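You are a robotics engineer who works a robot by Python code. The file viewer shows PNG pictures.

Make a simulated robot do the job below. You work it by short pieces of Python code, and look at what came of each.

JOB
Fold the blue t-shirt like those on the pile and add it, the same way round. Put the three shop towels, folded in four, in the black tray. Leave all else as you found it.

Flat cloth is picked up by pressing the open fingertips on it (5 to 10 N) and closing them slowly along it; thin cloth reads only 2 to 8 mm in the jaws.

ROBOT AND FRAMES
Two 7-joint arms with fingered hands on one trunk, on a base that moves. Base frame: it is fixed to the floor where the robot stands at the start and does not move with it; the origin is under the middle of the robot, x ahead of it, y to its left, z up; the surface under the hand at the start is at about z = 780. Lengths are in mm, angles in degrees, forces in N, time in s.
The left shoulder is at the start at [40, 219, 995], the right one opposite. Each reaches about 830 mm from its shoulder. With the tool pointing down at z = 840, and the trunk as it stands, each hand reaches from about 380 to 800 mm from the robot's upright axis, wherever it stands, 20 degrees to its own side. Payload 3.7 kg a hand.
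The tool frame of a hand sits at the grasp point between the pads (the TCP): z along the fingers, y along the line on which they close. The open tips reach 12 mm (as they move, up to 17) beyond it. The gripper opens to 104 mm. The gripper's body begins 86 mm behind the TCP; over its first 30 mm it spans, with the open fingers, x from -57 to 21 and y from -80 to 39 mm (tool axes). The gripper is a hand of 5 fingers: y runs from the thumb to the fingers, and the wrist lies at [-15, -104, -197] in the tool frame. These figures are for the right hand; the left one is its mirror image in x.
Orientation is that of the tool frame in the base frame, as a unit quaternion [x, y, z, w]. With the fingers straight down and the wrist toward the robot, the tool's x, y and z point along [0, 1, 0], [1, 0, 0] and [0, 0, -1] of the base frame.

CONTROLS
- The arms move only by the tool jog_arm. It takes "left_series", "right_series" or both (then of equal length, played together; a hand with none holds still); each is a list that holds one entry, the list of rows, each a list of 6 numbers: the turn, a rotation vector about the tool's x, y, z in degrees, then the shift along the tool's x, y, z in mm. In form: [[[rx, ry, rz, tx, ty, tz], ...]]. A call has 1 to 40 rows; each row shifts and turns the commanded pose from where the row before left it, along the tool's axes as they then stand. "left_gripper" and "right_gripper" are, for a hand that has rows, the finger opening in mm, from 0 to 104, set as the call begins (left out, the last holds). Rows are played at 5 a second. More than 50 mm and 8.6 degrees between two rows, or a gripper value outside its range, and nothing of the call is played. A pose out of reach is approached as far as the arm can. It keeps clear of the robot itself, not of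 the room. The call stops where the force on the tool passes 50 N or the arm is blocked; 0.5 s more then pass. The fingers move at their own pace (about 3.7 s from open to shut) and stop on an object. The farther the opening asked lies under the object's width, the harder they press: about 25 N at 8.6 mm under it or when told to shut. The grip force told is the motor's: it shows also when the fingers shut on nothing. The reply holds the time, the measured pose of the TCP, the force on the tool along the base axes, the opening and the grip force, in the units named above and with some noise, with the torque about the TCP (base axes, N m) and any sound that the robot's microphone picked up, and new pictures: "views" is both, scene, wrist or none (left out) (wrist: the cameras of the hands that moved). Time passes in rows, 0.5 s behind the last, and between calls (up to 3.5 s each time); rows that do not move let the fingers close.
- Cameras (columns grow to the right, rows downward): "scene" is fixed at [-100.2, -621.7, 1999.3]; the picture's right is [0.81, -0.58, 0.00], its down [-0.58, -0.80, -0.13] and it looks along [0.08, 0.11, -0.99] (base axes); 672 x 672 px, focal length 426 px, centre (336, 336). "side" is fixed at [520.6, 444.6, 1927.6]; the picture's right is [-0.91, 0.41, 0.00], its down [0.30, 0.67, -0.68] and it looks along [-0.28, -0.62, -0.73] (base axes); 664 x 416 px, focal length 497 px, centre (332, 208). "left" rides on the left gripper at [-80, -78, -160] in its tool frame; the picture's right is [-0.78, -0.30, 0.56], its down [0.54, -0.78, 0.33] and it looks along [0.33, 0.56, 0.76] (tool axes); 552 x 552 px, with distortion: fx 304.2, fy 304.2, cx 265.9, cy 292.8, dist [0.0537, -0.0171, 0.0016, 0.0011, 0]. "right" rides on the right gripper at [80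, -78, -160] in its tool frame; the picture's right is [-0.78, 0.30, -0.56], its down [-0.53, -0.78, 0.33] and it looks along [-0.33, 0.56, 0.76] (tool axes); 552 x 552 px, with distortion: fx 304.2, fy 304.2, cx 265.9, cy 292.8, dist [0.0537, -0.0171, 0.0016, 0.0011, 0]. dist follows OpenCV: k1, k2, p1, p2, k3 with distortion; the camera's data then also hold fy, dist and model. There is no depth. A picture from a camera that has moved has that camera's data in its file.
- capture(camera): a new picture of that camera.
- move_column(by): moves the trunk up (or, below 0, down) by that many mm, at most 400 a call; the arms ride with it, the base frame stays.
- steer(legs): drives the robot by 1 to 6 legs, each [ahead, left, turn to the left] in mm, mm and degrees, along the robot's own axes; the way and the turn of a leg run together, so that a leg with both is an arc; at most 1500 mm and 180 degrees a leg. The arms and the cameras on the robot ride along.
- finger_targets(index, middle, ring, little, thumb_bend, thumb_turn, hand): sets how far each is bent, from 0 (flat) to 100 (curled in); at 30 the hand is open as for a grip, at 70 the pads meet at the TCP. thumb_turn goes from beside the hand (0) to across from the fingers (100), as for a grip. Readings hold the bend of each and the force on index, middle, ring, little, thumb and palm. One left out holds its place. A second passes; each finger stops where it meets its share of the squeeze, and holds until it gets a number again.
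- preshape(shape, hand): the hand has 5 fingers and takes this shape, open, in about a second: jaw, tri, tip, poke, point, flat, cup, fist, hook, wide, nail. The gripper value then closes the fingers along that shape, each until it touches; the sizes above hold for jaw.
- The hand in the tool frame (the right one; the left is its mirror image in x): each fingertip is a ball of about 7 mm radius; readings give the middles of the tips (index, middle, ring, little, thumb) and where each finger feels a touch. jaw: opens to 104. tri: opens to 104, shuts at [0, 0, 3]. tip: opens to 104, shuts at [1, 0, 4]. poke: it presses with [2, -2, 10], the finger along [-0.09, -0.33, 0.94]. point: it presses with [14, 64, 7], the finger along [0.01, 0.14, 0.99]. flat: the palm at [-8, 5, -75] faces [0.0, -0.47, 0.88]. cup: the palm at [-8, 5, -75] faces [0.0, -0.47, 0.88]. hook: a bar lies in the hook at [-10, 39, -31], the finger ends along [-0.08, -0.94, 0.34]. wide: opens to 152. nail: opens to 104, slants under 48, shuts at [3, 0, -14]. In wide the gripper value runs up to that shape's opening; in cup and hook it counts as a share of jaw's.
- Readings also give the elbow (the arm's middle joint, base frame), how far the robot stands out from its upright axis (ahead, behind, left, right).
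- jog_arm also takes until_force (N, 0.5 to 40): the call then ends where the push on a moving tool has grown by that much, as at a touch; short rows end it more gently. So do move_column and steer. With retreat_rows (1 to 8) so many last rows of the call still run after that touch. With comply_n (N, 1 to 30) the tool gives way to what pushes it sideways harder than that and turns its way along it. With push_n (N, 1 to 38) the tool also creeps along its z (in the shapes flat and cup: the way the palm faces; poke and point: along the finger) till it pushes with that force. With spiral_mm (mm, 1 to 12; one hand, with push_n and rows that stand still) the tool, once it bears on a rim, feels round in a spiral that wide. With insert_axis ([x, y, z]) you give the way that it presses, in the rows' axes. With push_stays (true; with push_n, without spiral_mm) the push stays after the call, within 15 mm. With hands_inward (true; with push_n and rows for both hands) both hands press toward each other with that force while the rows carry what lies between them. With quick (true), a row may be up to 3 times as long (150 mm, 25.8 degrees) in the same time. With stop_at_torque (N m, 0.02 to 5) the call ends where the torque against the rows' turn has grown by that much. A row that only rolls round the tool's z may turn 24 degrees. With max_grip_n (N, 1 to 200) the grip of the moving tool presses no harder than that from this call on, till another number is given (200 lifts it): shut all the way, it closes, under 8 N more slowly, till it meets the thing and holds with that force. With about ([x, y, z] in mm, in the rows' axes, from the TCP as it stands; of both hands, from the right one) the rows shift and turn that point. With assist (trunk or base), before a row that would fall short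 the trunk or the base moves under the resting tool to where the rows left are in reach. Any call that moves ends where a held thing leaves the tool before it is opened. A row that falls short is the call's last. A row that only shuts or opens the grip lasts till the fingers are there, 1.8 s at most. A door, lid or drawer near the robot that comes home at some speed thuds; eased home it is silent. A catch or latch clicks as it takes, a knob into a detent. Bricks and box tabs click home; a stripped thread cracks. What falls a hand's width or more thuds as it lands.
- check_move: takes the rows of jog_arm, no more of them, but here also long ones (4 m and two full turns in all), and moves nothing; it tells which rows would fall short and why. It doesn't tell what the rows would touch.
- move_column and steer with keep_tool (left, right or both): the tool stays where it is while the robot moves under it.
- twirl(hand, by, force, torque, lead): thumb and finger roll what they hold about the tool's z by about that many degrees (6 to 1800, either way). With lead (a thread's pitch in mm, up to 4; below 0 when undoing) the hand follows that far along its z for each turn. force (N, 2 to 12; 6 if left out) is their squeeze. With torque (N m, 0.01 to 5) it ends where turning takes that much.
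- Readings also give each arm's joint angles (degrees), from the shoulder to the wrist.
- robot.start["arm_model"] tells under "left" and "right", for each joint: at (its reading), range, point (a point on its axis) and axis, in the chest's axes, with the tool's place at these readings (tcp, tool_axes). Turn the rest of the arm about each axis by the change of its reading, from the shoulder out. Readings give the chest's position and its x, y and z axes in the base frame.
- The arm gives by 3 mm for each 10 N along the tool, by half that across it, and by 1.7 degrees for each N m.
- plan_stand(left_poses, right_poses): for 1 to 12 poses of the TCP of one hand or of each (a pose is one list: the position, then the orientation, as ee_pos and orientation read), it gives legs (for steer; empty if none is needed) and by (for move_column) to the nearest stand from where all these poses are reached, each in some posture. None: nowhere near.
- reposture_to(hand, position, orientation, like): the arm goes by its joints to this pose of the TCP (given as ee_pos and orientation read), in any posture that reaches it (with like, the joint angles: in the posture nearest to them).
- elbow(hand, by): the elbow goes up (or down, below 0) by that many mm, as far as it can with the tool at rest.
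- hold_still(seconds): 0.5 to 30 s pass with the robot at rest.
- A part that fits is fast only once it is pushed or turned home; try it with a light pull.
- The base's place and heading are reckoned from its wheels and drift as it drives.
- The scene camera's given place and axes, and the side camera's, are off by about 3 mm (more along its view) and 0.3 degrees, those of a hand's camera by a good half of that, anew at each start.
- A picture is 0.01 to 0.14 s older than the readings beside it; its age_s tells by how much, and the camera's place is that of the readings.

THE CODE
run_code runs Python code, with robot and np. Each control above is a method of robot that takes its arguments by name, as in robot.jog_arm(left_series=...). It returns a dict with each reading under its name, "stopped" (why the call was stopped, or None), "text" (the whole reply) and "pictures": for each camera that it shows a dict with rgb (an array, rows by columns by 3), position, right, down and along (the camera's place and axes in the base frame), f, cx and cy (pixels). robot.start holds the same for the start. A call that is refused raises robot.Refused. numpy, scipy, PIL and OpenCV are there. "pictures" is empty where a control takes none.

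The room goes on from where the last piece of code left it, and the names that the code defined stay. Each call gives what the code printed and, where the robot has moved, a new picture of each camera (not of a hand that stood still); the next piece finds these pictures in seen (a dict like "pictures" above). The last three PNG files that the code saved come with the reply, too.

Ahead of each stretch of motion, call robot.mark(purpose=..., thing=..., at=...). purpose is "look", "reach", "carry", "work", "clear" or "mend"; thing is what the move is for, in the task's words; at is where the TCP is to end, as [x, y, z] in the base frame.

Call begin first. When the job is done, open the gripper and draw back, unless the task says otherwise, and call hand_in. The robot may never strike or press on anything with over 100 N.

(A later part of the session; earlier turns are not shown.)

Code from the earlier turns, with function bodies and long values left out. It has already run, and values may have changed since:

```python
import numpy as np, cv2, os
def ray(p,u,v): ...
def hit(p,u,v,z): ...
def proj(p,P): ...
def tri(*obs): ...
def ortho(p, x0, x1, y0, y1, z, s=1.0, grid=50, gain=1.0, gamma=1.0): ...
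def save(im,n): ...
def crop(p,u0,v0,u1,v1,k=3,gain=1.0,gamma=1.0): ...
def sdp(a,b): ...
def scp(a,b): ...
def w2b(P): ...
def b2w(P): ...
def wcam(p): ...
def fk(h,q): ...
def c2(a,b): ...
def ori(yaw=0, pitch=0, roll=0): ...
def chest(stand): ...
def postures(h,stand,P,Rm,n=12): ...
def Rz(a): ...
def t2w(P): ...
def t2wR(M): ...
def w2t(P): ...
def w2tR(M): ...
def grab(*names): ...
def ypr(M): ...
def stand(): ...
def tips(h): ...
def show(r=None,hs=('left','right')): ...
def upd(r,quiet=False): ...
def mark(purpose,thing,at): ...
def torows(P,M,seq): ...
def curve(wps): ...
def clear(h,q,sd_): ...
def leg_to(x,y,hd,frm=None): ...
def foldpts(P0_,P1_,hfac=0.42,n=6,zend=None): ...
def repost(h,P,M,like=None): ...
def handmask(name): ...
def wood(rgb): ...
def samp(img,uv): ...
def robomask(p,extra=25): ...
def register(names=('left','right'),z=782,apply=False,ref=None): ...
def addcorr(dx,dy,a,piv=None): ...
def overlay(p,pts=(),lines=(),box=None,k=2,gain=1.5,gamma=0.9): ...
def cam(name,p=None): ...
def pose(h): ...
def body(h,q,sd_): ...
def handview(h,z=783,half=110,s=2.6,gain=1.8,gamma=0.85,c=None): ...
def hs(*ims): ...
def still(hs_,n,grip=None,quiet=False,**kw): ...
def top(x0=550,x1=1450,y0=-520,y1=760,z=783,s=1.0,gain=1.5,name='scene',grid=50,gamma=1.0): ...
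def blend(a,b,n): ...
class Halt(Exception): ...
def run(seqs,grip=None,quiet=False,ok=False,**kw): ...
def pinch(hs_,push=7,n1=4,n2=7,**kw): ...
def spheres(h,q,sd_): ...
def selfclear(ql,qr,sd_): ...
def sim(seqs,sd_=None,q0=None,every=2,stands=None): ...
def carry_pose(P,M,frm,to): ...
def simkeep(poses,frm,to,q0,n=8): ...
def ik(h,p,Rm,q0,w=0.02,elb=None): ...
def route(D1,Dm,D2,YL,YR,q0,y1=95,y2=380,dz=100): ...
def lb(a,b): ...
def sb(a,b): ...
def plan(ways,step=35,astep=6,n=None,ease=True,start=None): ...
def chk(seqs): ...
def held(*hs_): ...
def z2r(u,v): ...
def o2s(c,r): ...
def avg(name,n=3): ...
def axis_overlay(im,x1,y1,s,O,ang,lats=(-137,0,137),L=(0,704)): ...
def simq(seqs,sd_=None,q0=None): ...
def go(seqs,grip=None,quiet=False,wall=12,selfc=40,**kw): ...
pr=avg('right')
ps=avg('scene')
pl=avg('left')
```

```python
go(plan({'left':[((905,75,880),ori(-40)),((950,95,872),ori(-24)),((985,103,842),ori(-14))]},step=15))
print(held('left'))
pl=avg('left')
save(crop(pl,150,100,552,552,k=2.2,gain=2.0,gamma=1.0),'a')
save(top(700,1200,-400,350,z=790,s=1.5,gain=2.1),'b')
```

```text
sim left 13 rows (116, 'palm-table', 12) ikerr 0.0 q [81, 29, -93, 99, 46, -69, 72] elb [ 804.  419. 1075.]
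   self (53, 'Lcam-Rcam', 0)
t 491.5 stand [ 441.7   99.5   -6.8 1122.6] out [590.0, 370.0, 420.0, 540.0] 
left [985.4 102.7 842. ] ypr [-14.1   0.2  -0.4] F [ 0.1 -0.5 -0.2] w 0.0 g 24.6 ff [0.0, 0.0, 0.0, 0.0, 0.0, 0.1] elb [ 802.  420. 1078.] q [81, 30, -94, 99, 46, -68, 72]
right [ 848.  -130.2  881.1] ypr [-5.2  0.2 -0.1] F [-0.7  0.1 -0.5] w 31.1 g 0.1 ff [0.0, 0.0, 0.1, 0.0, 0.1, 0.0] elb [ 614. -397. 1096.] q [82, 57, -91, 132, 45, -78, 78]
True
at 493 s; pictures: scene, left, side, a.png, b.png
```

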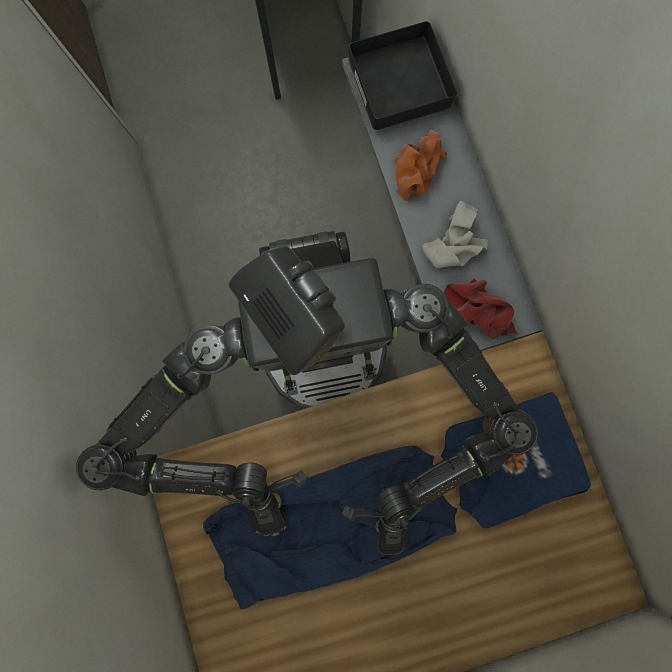

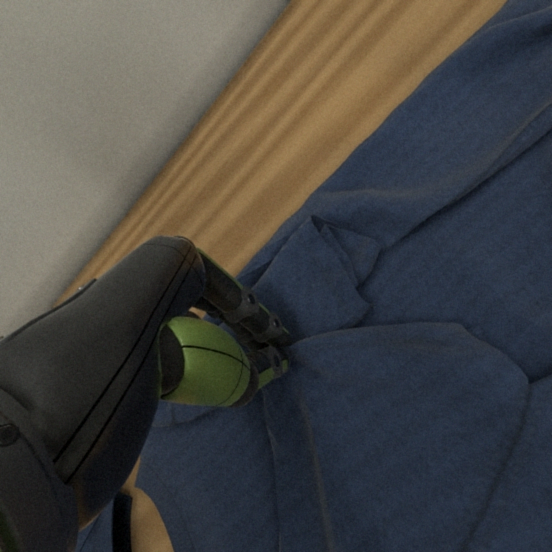

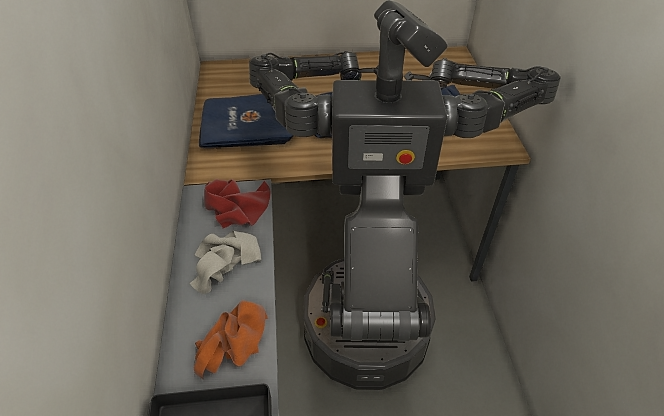

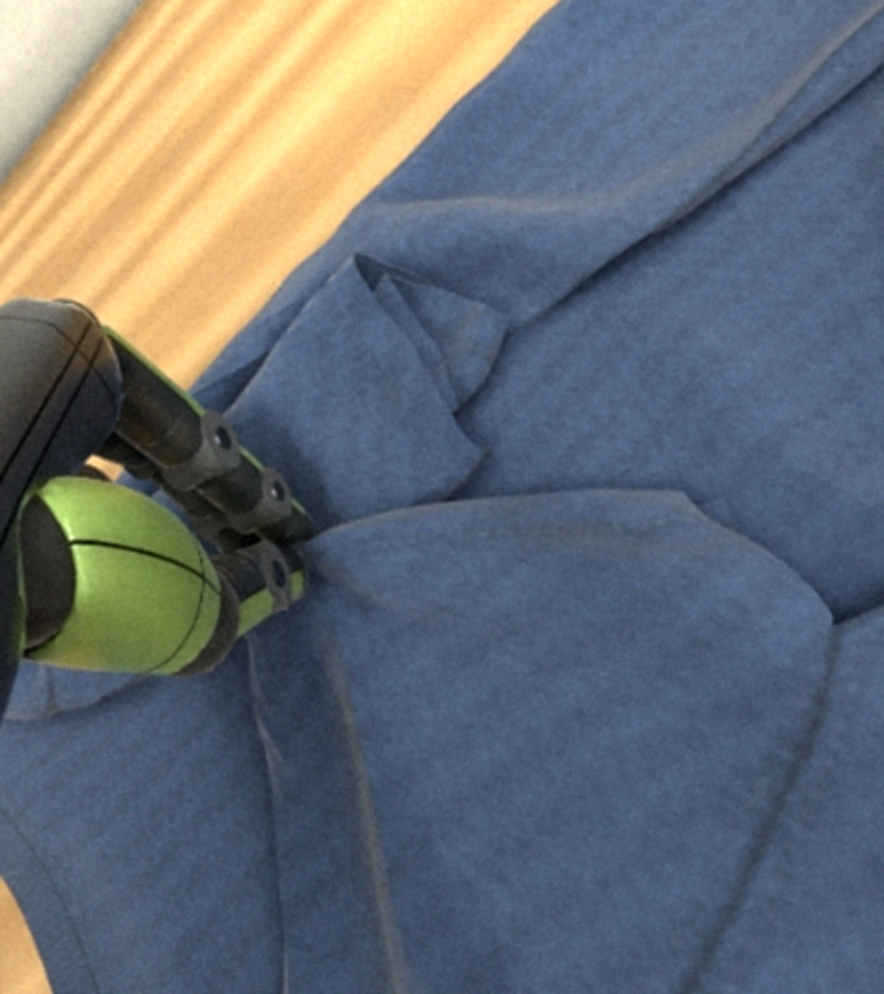

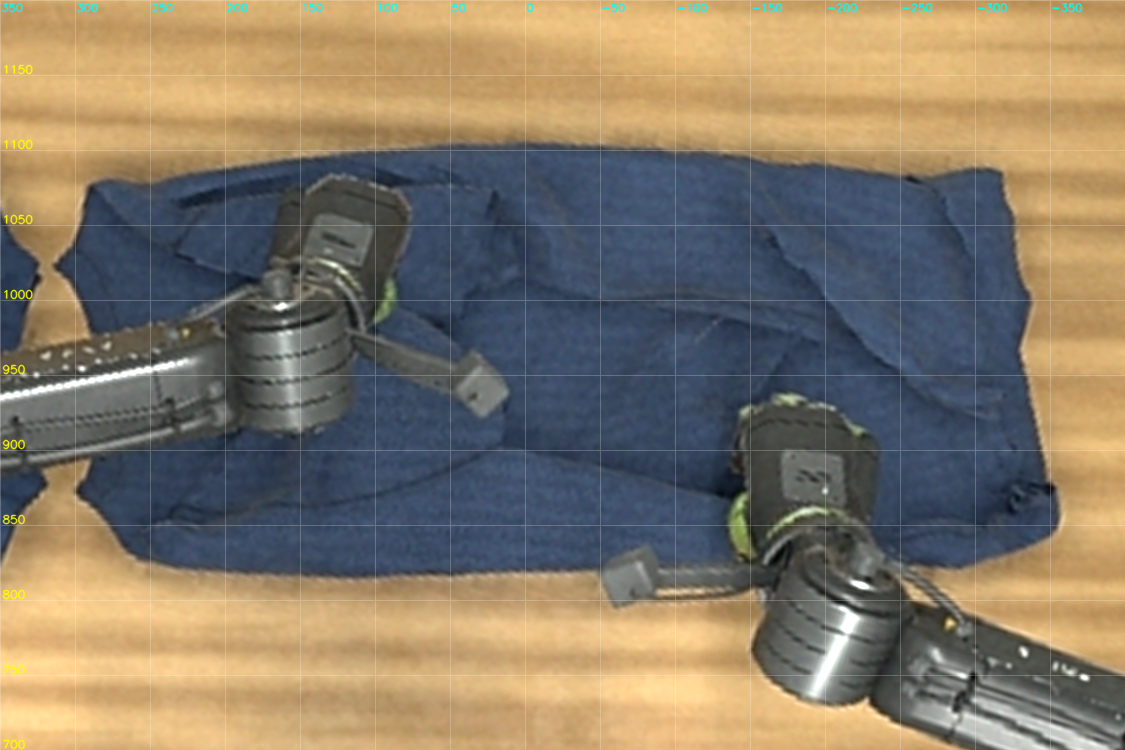

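```python
go(plan({'left':[((1008,114,836),ori(-12)),((1012,116,824),ori(-12))]},step=12),quiet=True)
still(['left'],4,grip={'left':30},quiet=True)
mark('reach','blue t-shirt',(1043,243,800))
for yl,yr in [(-20,-5),(-10,0),(-28,-12),(0,10)]:
    a=plan({'left':[((1014,120,862),ori(-12)),((1043,225,880),ori(yl)),((1043,243,840),ori(yl))],'right':[((845,-110,885),ori(-5)),((850,100,890),ori(yr)),((866,218,840),ori(yr))]})
    print(yl,yr); sim(a)
```

```text
-20 -5
sim left 14 rows (114, 'palm-table', 13) ikerr 0.0 q [81, 47, -92, 92, 59, -51, 42] elb [ 758.  506. 1084.]
sim right 14 rows (22, 'elb-Rwall', 0) ikerr 0.0 q [77, -10, -94, 90, 41, -94, 99] elb [ 763.  -80. 1053.]
   self (36, 'Lcam-Rpalm', 13)
-10 0
sim left 14 rows (114, 'palm-table', 13) ikerr 0.0 q [81, 46, -92, 93, 52, -57, 56] elb [ 763.  499. 1083.]
sim right 14 rows (22, 'elb-Rwall', 0) ikerr 0.0 q [75, -9, -92, 91, 38, -92, 93] elb [ 761.  -89. 1040.]
   self (44, 'Lcam-Rpalm', 12)
-28 -12
sim left 14 rows (114, 'palm-table', 13) ikerr 0.0 q [80, 48, -91, 90, 66, -48, 29] elb [ 756.  509. 1083.]
sim right 14 rows (22, 'elb-Rwall', 0) ikerr 0.0 q [80, -13, -97, 87, 45, -95, 106] elb [ 764.  -65. 1069.]
   self (33, 'Lcam-Rpalm', 13)
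0 10
sim left 14 rows (114, 'palm-table', 13) ikerr 0.0 q [81, 44, -93, 94, 48, -64, 68] elb [ 769.  490. 1082.]
sim right 14 rows (22, 'elb-Rwall', 0) ikerr 0.0 q [74, -5, -91, 94, 37, -87, 83] elb [ 761. -107. 1036.]
   self (34, 'Lwr-Rpalm', 13)
at 501 s; pictures: scene, left, side
```

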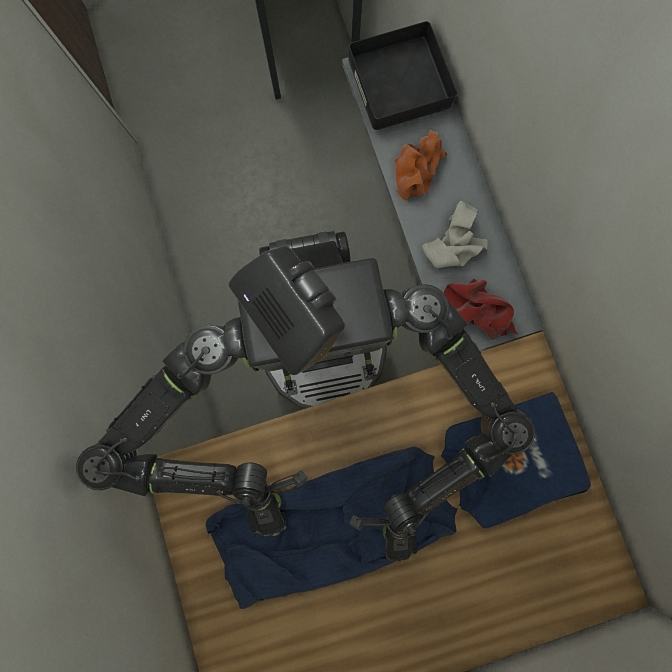

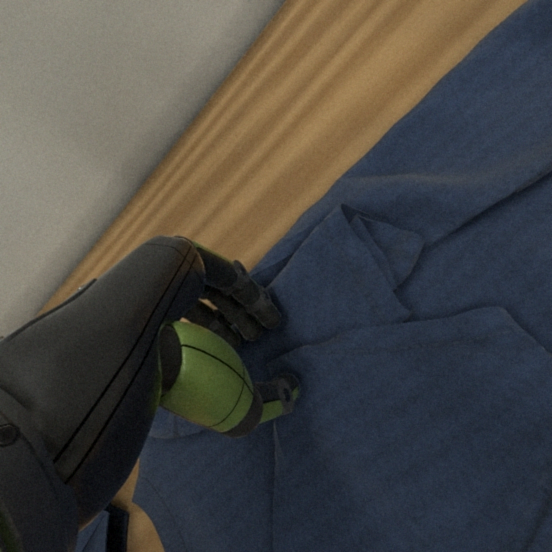

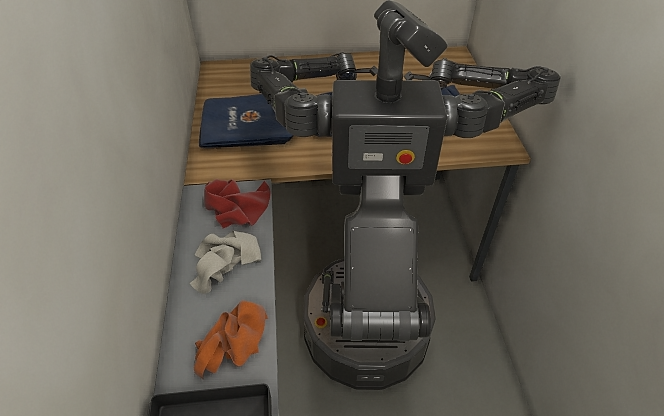

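```python
qL=np.array([80, 48, -91, 90, 66, -48, 29.]); qR=np.array([80, -13, -97, 87, 45, -95, 106.])
res=[]
for yl in range(-80,11,10):
    row=[]
    for yr in range(-50,21,10):
        sq={'left':[(np.array([1048,243,800.]),ori(yl))]*2,'right':[(np.array([862,220,800.]),ori(yr))]*2}
        q,t,c_,s_,e=simq(sq,stand(),{'left':qL,'right':qR})
        row.append(s_ if e<1 else -99)
    print(yl,row)
```

```text
-80 [-99, -99, 43, 55, 62, 71, 84, 85]
-70 [-99, -99, 50, 62, 71, 70, 69, 68]
-60 [-99, -99, 51, 57, 56, 55, 54, 52]
-50 [-99, -99, 46, 46, 45, 44, 42, 40]
-40 [-99, -99, 38, 40, 39, 37, 35, 33]
-30 [-99, -99, 29, 41, 39, 36, 34, 31]
-20 [-99, -99, 19, 35, 45, 42, 39, 36]
-10 [-99, -99, 11, 26, 42, 50, 49, 46]
0 [-99, -99, 6, 21, 36, 40, 38, 37]
10 [-99, -99, 6, 18, 32, 33, 31, 30]
at 501 s; pictures: none, as the robot has not moved
```

```python
for yl,yr,ykeep in [(-70,-8,10),(-70,0,10),(-62,0,15)]:
    print('=====',yl,yr)
    Ml,Mr=ori(yl),ori(yr)
    S1=stand(); S2=np.array((448,62,-48,S1[3]))
    a=plan({'left':[((1014,120,862),ori(-15)),((1046,220,880),ori(yl*.8)),((1046,240,840),Ml),((1046,240,803),Ml)],'right':[((845,-110,885),ori(-5)),((850,100,890),Mr),((862,218,840),Mr),((862,218,803),Mr)]})
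    q=sim(a,S1)
    s1={h:a[h][-1] for h in a}
    b=plan({'left':[((1046,ykeep+5,1035),Ml)],'right':[((862,ykeep,1020),Mr)]},start=s1)
    q=sim(b,S1,q)
    s2={h:b[h][-1] for h in b}
    q=simkeep(s2,S1,S2,q)
    c=plan({'left':[((1048,-55,1070),Ml),((1048,-330,830),Ml)],'right':[((864,-55,1050),Mr),((864,-308,830),Mr)]},start=s2)
    q=sim(c,S2,q)
```

```text
===== -70 -8
sim left 16 rows (77, 'palm-table', 15) ikerr 0.0 q [70, 40, -78, 66, 104, -56, -48] elb [ 769.  475. 1041.]
sim right 16 rows (22, 'elb-Rwall', 0) ikerr 0.0 q [71, -11, -96, 87, 35, -94, 100] elb [ 752.  -74. 1020.]
   self (69, 'Lcam-Rpalm', 14)
sim left 12 rows (87, 'palm-table', 0) ikerr 0.0 q [97, 10, -79, 52, 101, -69, -22] elb [ 822.  315. 1163.]
sim right 12 rows (86, 'palm-table', 0) ikerr 0.0 q [108, 27, -89, 120, 71, -92, 93] elb [ 716. -279. 1212.]
   self (67, 'Lcam-Rpalm', 8)
sim left 8 rows (265, 'elb-table', 7) ikerr 0.0 q [98, 86, -78, 104, 97, -73, -3] elb [ 900.  361. 1132.]
sim right 8 rows (137, 'elb-Rwall', 0) ikerr 0.0 q [114, -20, -89, 87, 77, -71, 74] elb [ 586. -226. 1241.]
   self (67, 'Lcam-Rpalm', 0)
sim left 16 rows (93, 'if-Rwall', 15) ikerr 0.0 q [79, 25, -85, 48, 81, -46, 2] elb [ 918.   40. 1066.]
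sim right 16 rows (33, 'elb-Rwall', 14) ikerr 0.0 q [86, 13, -102, 79, 66, -45, 39] elb [ 484. -380. 1098.]
   self (48, 'Lcam-Rpalm', 15)
===== -70 0
sim left 16 rows (77, 'palm-table', 15) ikerr 0.0 q [70, 40, -78, 66, 104, -56, -48] elb [ 769.  475. 1041.]
sim right 16 rows (22, 'elb-Rwall', 0) ikerr 0.0 q [67, -8, -92, 90, 31, -92, 91] elb [ 748.  -89. 1003.]
   self (69, 'Lcam-Rpalm', 14)
sim left 12 rows (87, 'palm-table', 0) ikerr 0.0 q [97, 10, -79, 52, 101, -69, -22] elb [ 822.  315. 1163.]
sim right 12 rows (86, 'palm-table', 0) ikerr 0.0 q [101, 30, -83, 121, 68, -92, 83] elb [ 717. -292. 1182.]
   self (66, 'Lcam-Rpalm', 10)
sim left 8 rows (265, 'elb-table', 7) ikerr 0.0 q [98, 86, -78, 104, 97, -73, -3] elb [ 900.  361. 1132.]
sim right 8 rows (124, 'elb-Rwall', 0) ikerr 0.0 q [112, -18, -89, 88, 78, -66, 65] elb [ 583. -238. 1236.]
   self (66, 'Lcam-Rpalm', 0)
sim left 16 rows (93, 'if-Rwall', 15) ikerr 0.0 q [79, 25, -85, 48, 81, -46, 2] elb [ 918.   40. 1066.]
sim right 16 rows (32, 'elb-Rwall', 14) ikerr 0.0 q [85, 14, -101, 77, 74, -42, 24] elb [ 481. -381. 1095.]
   self (47, 'Lcam-Rpalm', 15)
===== -62 0
sim left 15 rows (77, 'palm-table', 14) ikerr 0.0 q [71, 43, -81, 71, 99, -50, -36] elb [ 763.  486. 1045.]
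sim right 15 rows (22, 'elb-Rwall', 0) ikerr 0.0 q [68, -8, -93, 90, 32, -91, 92] elb [ 750.  -89. 1008.]
   self (56, 'Lcam-Rpalm', 12)
sim left 12 rows (87, 'palm-table', 0) ikerr 0.0 q [97, 13, -80, 58, 96, -67, -10] elb [ 822.  330. 1165.]
sim right 12 rows (86, 'palm-table', 0) ikerr 0.0 q [101, 29, -83, 120, 68, -92, 84] elb [ 719. -288. 1184.]
   self (56, 'Lcam-Rpalm', 0)
sim left 8 rows (265, 'elb-table', 7) ikerr 0.0 q [100, 87, -79, 107, 92, -73, 7] elb [ 896.  367. 1132.]
sim right 8 rows (128, 'elb-Rwall', 0) ikerr 0.0 q [113, -19, -89, 87, 78, -66, 66] elb [ 584. -234. 1238.]
   self (56, 'Lcam-Rpalm', 0)
sim left 16 rows (93, 'if-Rwall', 15) ikerr 0.0 q [79, 25, -88, 52, 73, -47, 18] elb [ 919.   41. 1068.]
sim right 16 rows (32, 'elb-Rwall', 14) ikerr 0.0 q [85, 14, -101, 77, 74, -42, 24] elb [ 481. -381. 1095.]
   self (38, 'Lcam-Rpalm', 15)
at 501 s; pictures: none, as the robot has not moved
```

```python
Ml,Mr=ori(-72),ori(-8)
a=plan({'left':[((1014,120,862),ori(-15)),((1048,222,880),ori(-58)),((1048,243,838),Ml)],'right':[((845,-110,885),ori(-5)),((848,100,890),Mr),((860,220,838),Mr)]})
go(a,grip={'left':30,'right':27})
grab('left','right')
save(hs(handview('left',z=792,half=80,s=3.5),handview('right',z=792,half=80,s=3.5,gain=2.4)),'a')
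```

```text
sim left 15 rows (112, 'palm-table', 14) ikerr 0.0 q [74, 41, -77, 66, 105, -60, -49] elb [ 771.  478. 1055.]
sim right 15 rows (22, 'elb-Rwall', 0) ikerr 0.0 q [79, -12, -97, 89, 43, -94, 104] elb [ 763.  -71. 1062.]
   self (76, 'Lcam-Rpalm', 14)
t 504.7 stand [ 441.7   99.5   -6.8 1123.9] out [660.0, 370.0, 480.0, 280.0] 
left [1048.2  243.1  838.8] ypr [-72.   -0.3   0.2] F [-0.   0.1  0.2] w 31.8 g 0.0 ff [0.0, 0.0, 0.0, 0.0, 0.0, 0.0] elb [ 770.  479. 1064.] q [76, 41, -80, 67, 106, -59, -49]
right [861.2 219.5 837. ] ypr [-8.  -0.1 -0.1] F [-0.8  0.1 -0.7] w 25.5 g 0.0 ff [0.0, 0.0, 0.0, 0.0, 0.0, 0.0] elb [ 763.  -73. 1052.] q [77, -11, -95, 90, 41, -96, 102]
at 505 s; pictures: scene, right, left, side, a.png
```

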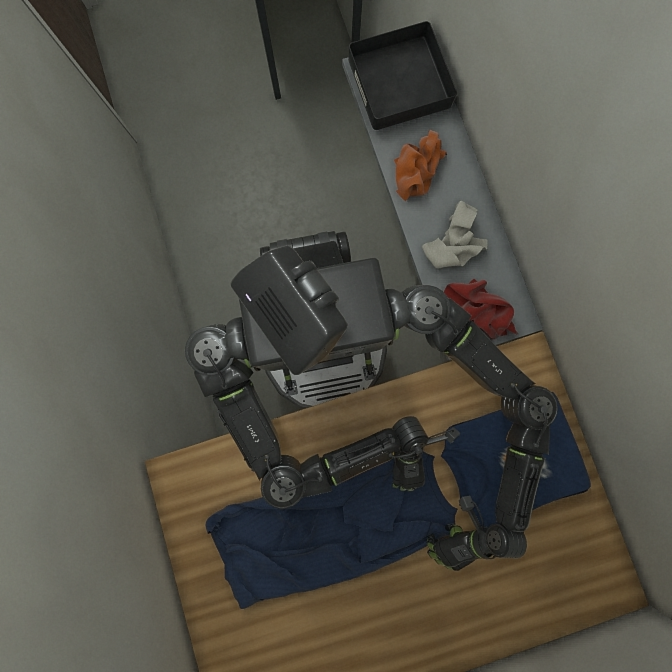

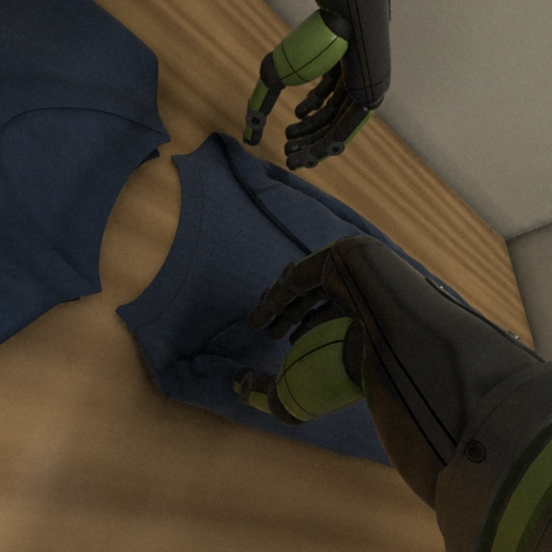

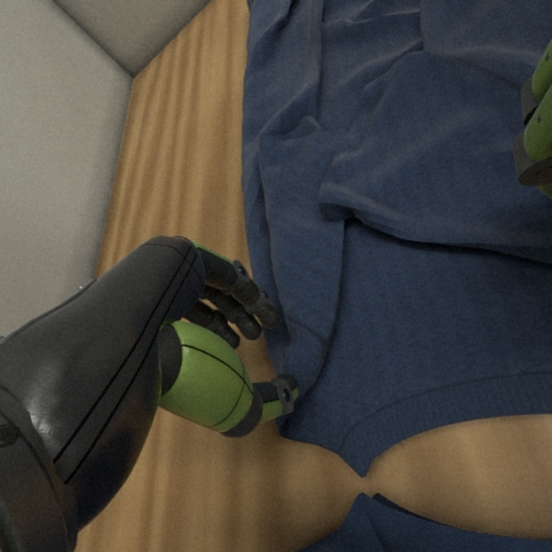

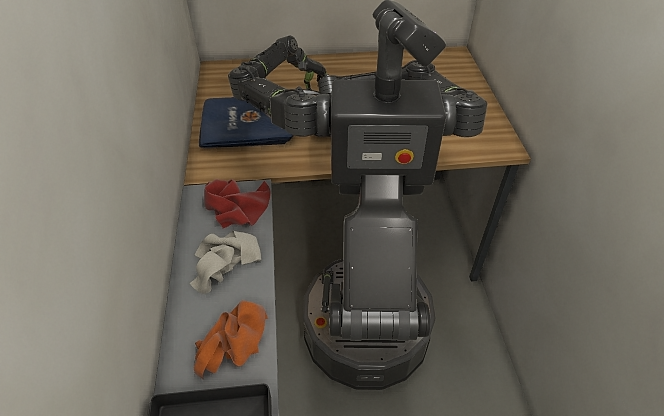

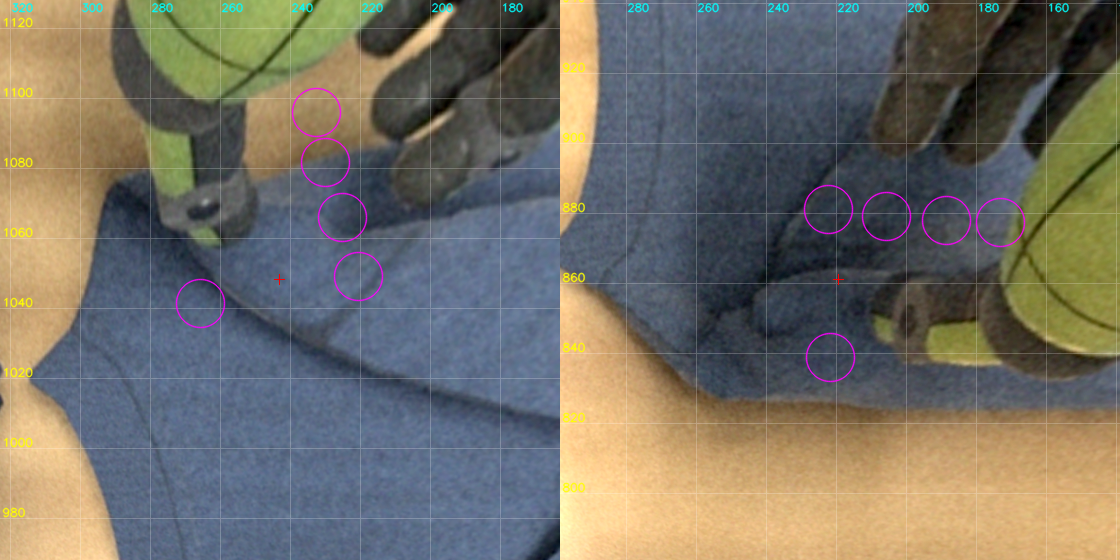

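```python
go(plan({'left':[((1039,238,806),Ml)],'right':[((865,220,806),Mr)]},step=14),quiet=True)
pinch(['left','right'],push=7)
print(held('left','right'))
mark('work','blue t-shirt',(1040,-325,832))
go(plan({'left':[((1038,215,850),Ml),((1038,185,890),Ml)],'right':[((868,197,850),Mr),((868,168,888),Mr)]},step=18))
print(held('left'),held('right'))
save(top(700,1200,-400,350,z=790,s=1.5,gain=2.1),'a')
```

```text
t 511.3 stand [ 441.7   99.5   -6.8 1122.8] out [650.0, 370.0, 480.0, 280.0] 
left [1039.4  236.6  795. ] ypr [-72.    0.4  -0.1] F [-0.1 -0.7  8.2] w 0.0 g 24.9 ff [0.1, 0.0, 0.1, 0.0, 0.0, 0.0] elb [ 768.  475. 1045.] q [71, 40, -82, 66, 107, -54, -51]
right [864.2 221.7 794.9] ypr [-7.9 -0.1 -0. ] F [-0.4  0.8  6.2] w 0.0 g 24.9 ff [0.0, 0.0, 0.0, 0.0, 0.0, 0.0] elb [ 752.  -71. 1015.] q [70, -12, -96, 86, 34, -94, 100]
True
sim left 9 rows (75, 'palm-table', 0) ikerr 0.0 q [82, 38, -83, 72, 105, -59, -37] elb [ 787.  462. 1088.]
sim right 9 rows (75, 'palm-table', 0) ikerr 0.0 q [88, -3, -96, 100, 52, -94, 104] elb [ 773. -123. 1113.]
   self (61, 'Lcam-Rpalm', 2)
t 513.6 stand [ 441.7   99.5   -6.8 1123.1] out [650.0, 370.0, 470.0, 270.0] 
left [1037.4  186.4  885.6] ypr [-72.   -0.3   0. ] F [ 0.3 -0.1  0. ] w 0.0 g 25.3 ff [0.0, 0.0, 0.1, 0.1, 0.1, 0.0] elb [ 784.  463. 1086.] q [81, 38, -82, 73, 103, -60, -37]
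right [868.3 166.5 884.5] ypr [-8.  -0.1 -0.1] F [-0.4  0.1 -0.6] w 0.0 g 24.8 ff [0.0, 0.0, 0.1, 0.1, 0.1, 0.0] elb [ 771. -126. 1072.] q [81, -2, -89, 101, 44, -101, 99]
True True
at 514 s; pictures: scene, right, left, side, a.png
```

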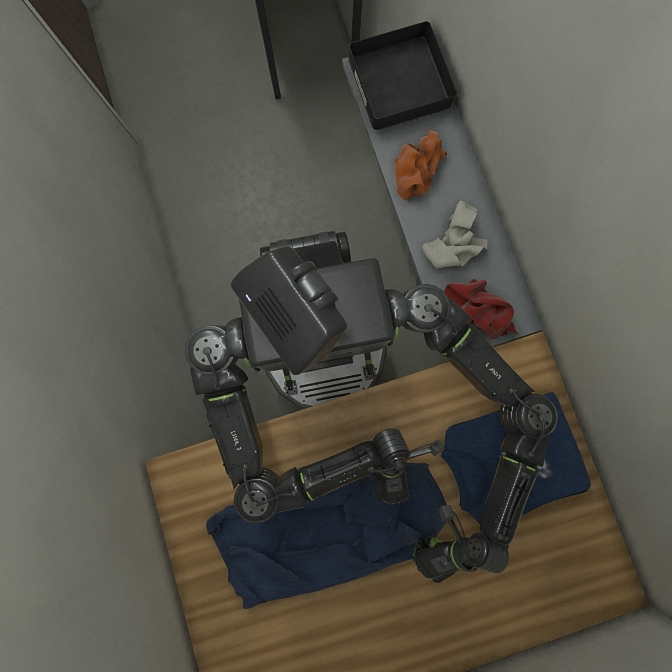

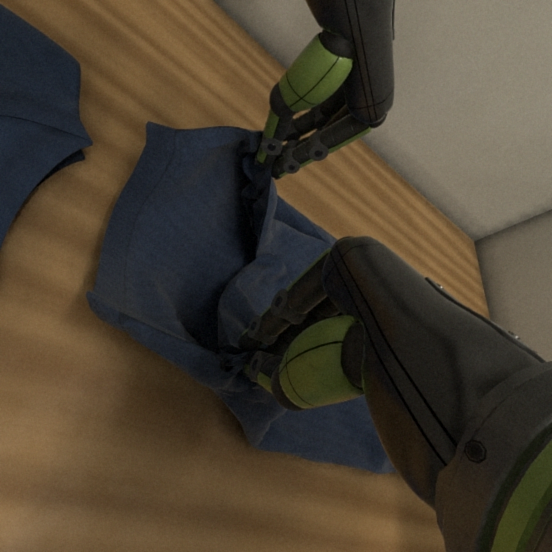

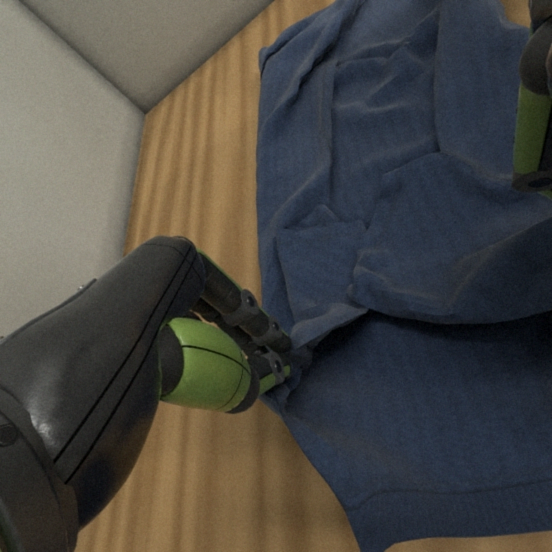

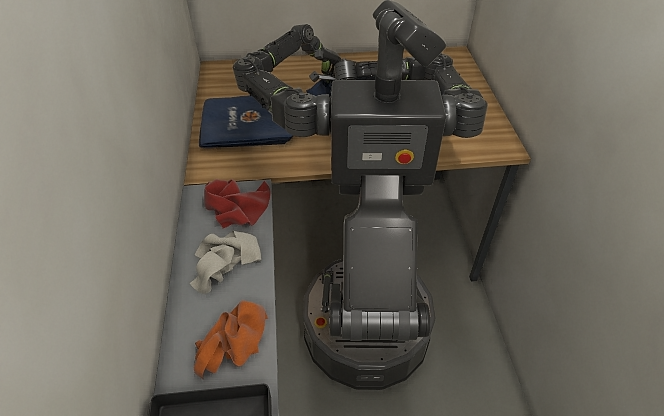

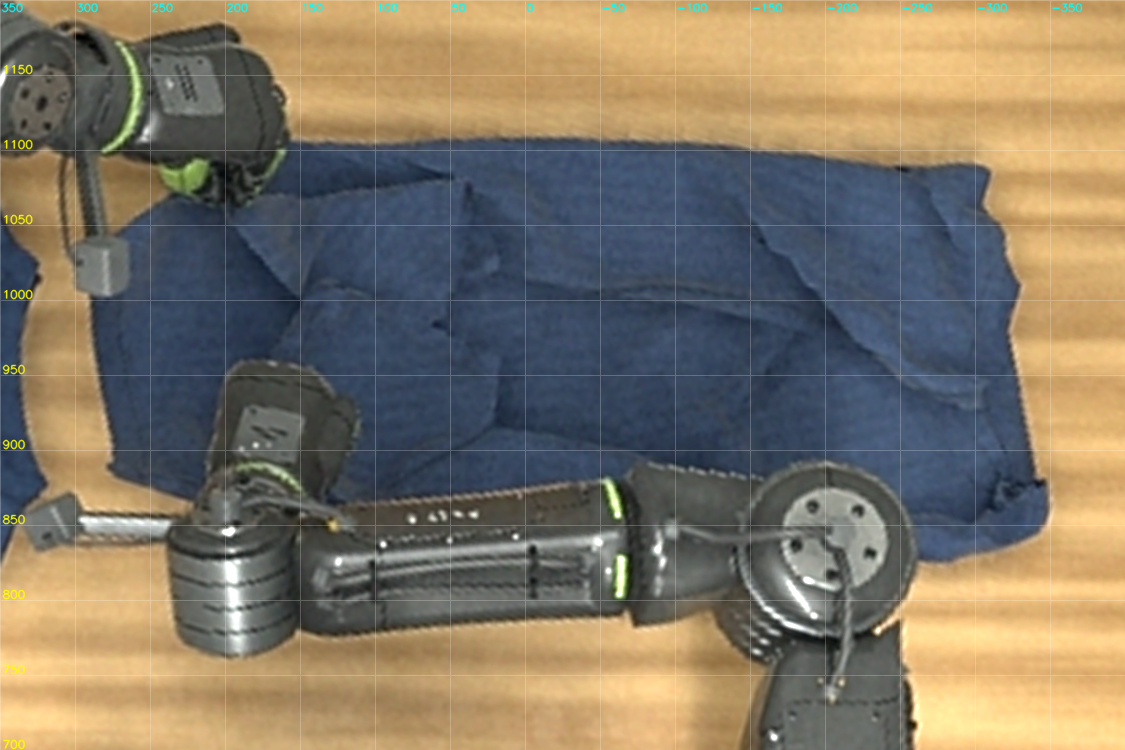

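```python
b=plan({'left':[((1044,10,1038),Ml)],'right':[((872,2,1028),Mr)]},step=28)
go(b,quiet=True)
print(held('left'),held('right'))
upd(robot.steer(legs=[leg_to(448,62,-48)],keep_tool='both'),quiet=True)
print(held('left'),held('right'))
c=plan({'left':[((1048,-48,1060),Ml),((1050,-180,950),Ml),((1050,-296,842),Ml)],'right':[((876,-48,1050),Mr),((877,-175,945),Mr),((877,-286,842),Mr)]},step=28)
go(c)
print(held('left'),held('right'))
save(top(700,1200,-450,100,z=797,s=1.8,gain=2.1),'a')
```

```text
True True
True True
sim left 18 rows (116, 'palm-table', 17) ikerr 0.0 q [80, 31, -88, 57, 83, -46, 3] elb [ 934.   79. 1076.]
sim right 18 rows (44, 'elb-Rwall', 17) ikerr 0.0 q [84, 12, -97, 79, 63, -50, 39] elb [ 496. -371. 1088.]
   self (47, 'Lcam-Rpalm', 17)
t 529.2 stand [ 448.6   64.7  -47.3 1122.6] out [730.0, 370.0, 440.0, 330.0] 
left [1049.9 -296.9  841.6] ypr [-71.7   0.1  -0.1] F [0.  0.2 0.1] w 0.0 g 24.6 ff [0.0, 0.0, 0.0, 0.0, 0.0, 0.1] elb [ 933.   81. 1075.] q [80, 32, -86, 59, 81, -47, 4]
right [ 875.8 -287.2  841.7] ypr [-8.1  0.1  0.2] F [-0.5  0.7 -0.5] w 0.0 g 25.2 ff [0.0, 0.0, 0.0, 0.1, 0.0, 0.1] elb [ 494. -377. 1091.] q [85, 12, -98, 81, 62, -50, 41]
True True
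at 530 s; pictures: scene, right, left, side, a.png
```

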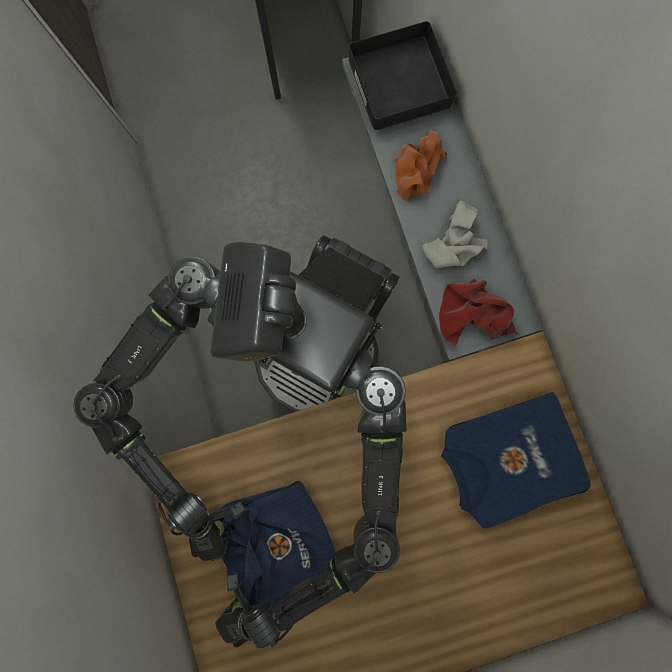

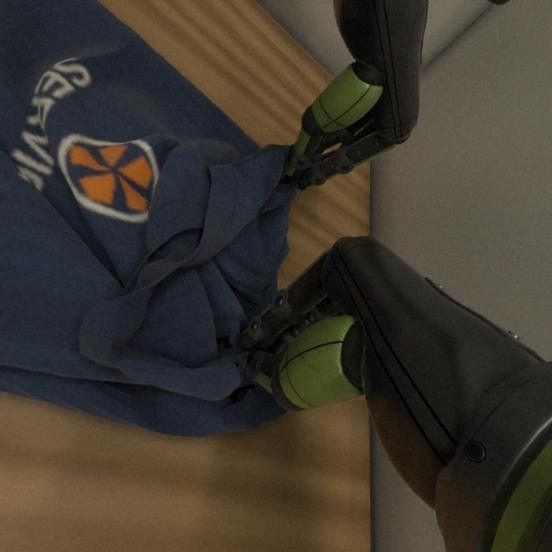

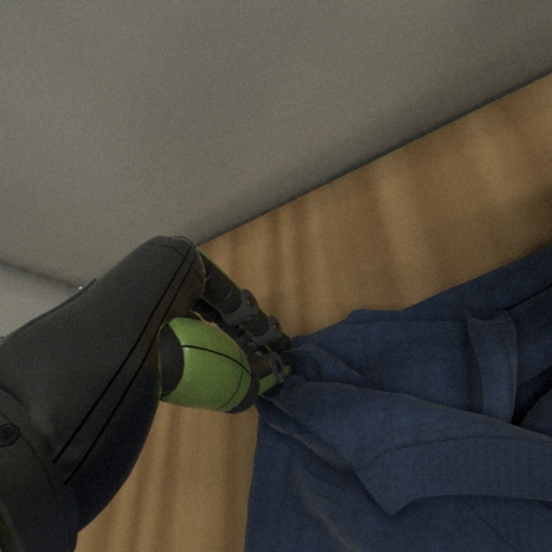

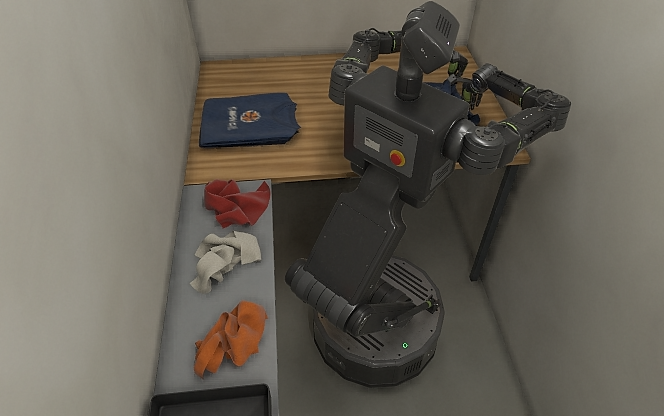

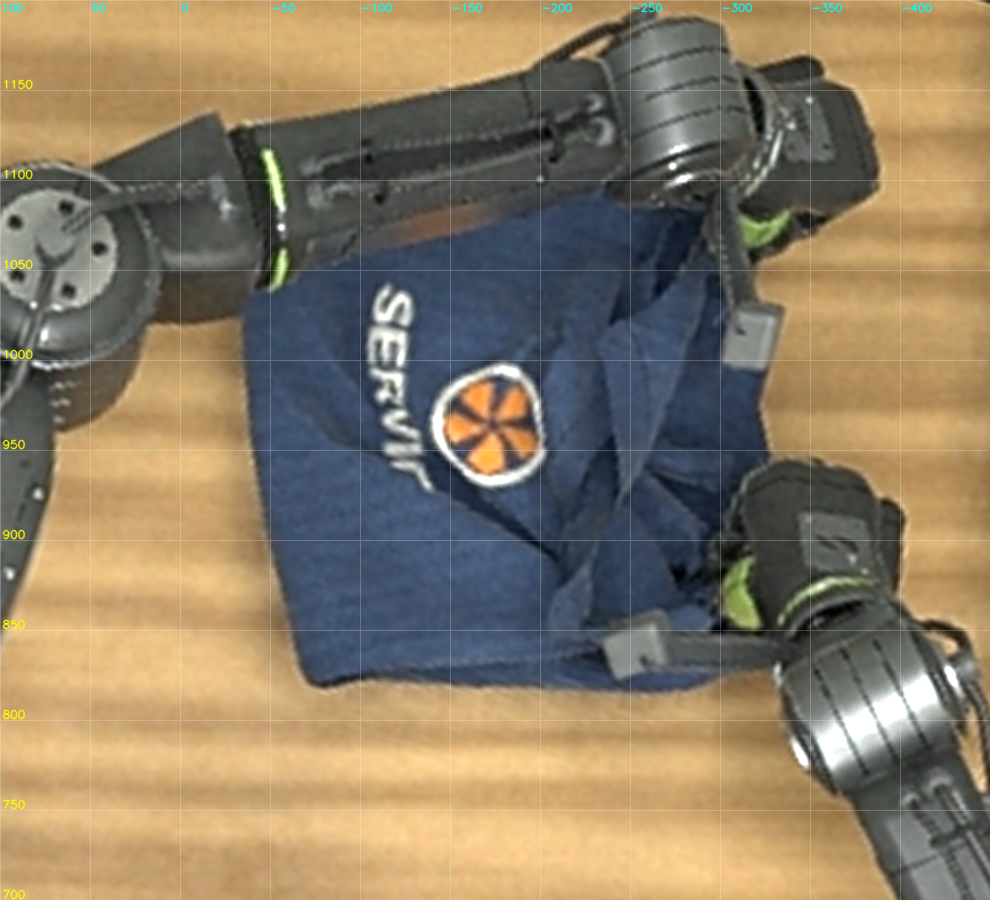

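```python
go(plan({'left':[((1052,-314,818),Ml)],'right':[((872,-302,818),Mr)]},step=10),quiet=True)
mark('clear','blue t-shirt',(1052,-314,880))
still(['left','right'],4,grip={'left':26,'right':26},quiet=True)
go(plan({'left':[((1054,-316,875),Ml)],'right':[((870,-304,875),Mr)]},step=20))
pl=avg('left'); pr=avg('right')
save(crop(pr,0,50,450,500,k=2.3,gain=2.4),'a')
save(crop(pl,150,200,552,552,k=2.3,gain=2.2),'b')
save(top(700,1200,-450,100,z=800,s=1.8,gain=2.1),'c')
```

```text
sim left 5 rows (99, 'palm-table', 0) ikerr 0.0 q [83, 27, -85, 51, 84, -51, -1] elb [ 926.   56. 1087.]
sim right 5 rows (34, 'elb-Rwall', 4) ikerr 0.0 q [87, 14, -96, 81, 68, -51, 36] elb [ 484. -381. 1108.]
   self (51, 'Lcam-Rpalm', 0)
t 534.2 stand [ 448.6   64.7  -47.3 1121.9] out [760.0, 370.0, 420.0, 340.0] 
left [1053.5 -315.8  874.5] ypr [-72.2  -0.3   0.2] F [0.2 0.2 0. ] w 24.1 g 0.0 ff [0.1, 0.0, 0.0, 0.0, 0.1, 0.1] elb [ 928.   59. 1091.] q [84, 28, -86, 53, 84, -50, 0]
right [ 870.4 -304.5  875.4] ypr [-8.2 -0.1  0.1] F [-0.3  0.3 -0.3] w 27.8 g 0.1 ff [0.1, 0.1, 0.1, 0.1, 0.1, 0.0] elb [ 483. -385. 1112.] q [88, 14, -97, 82, 68, -51, 38]
at 535 s; pictures: scene, right, left, side, a.png, b.png, c.png
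```

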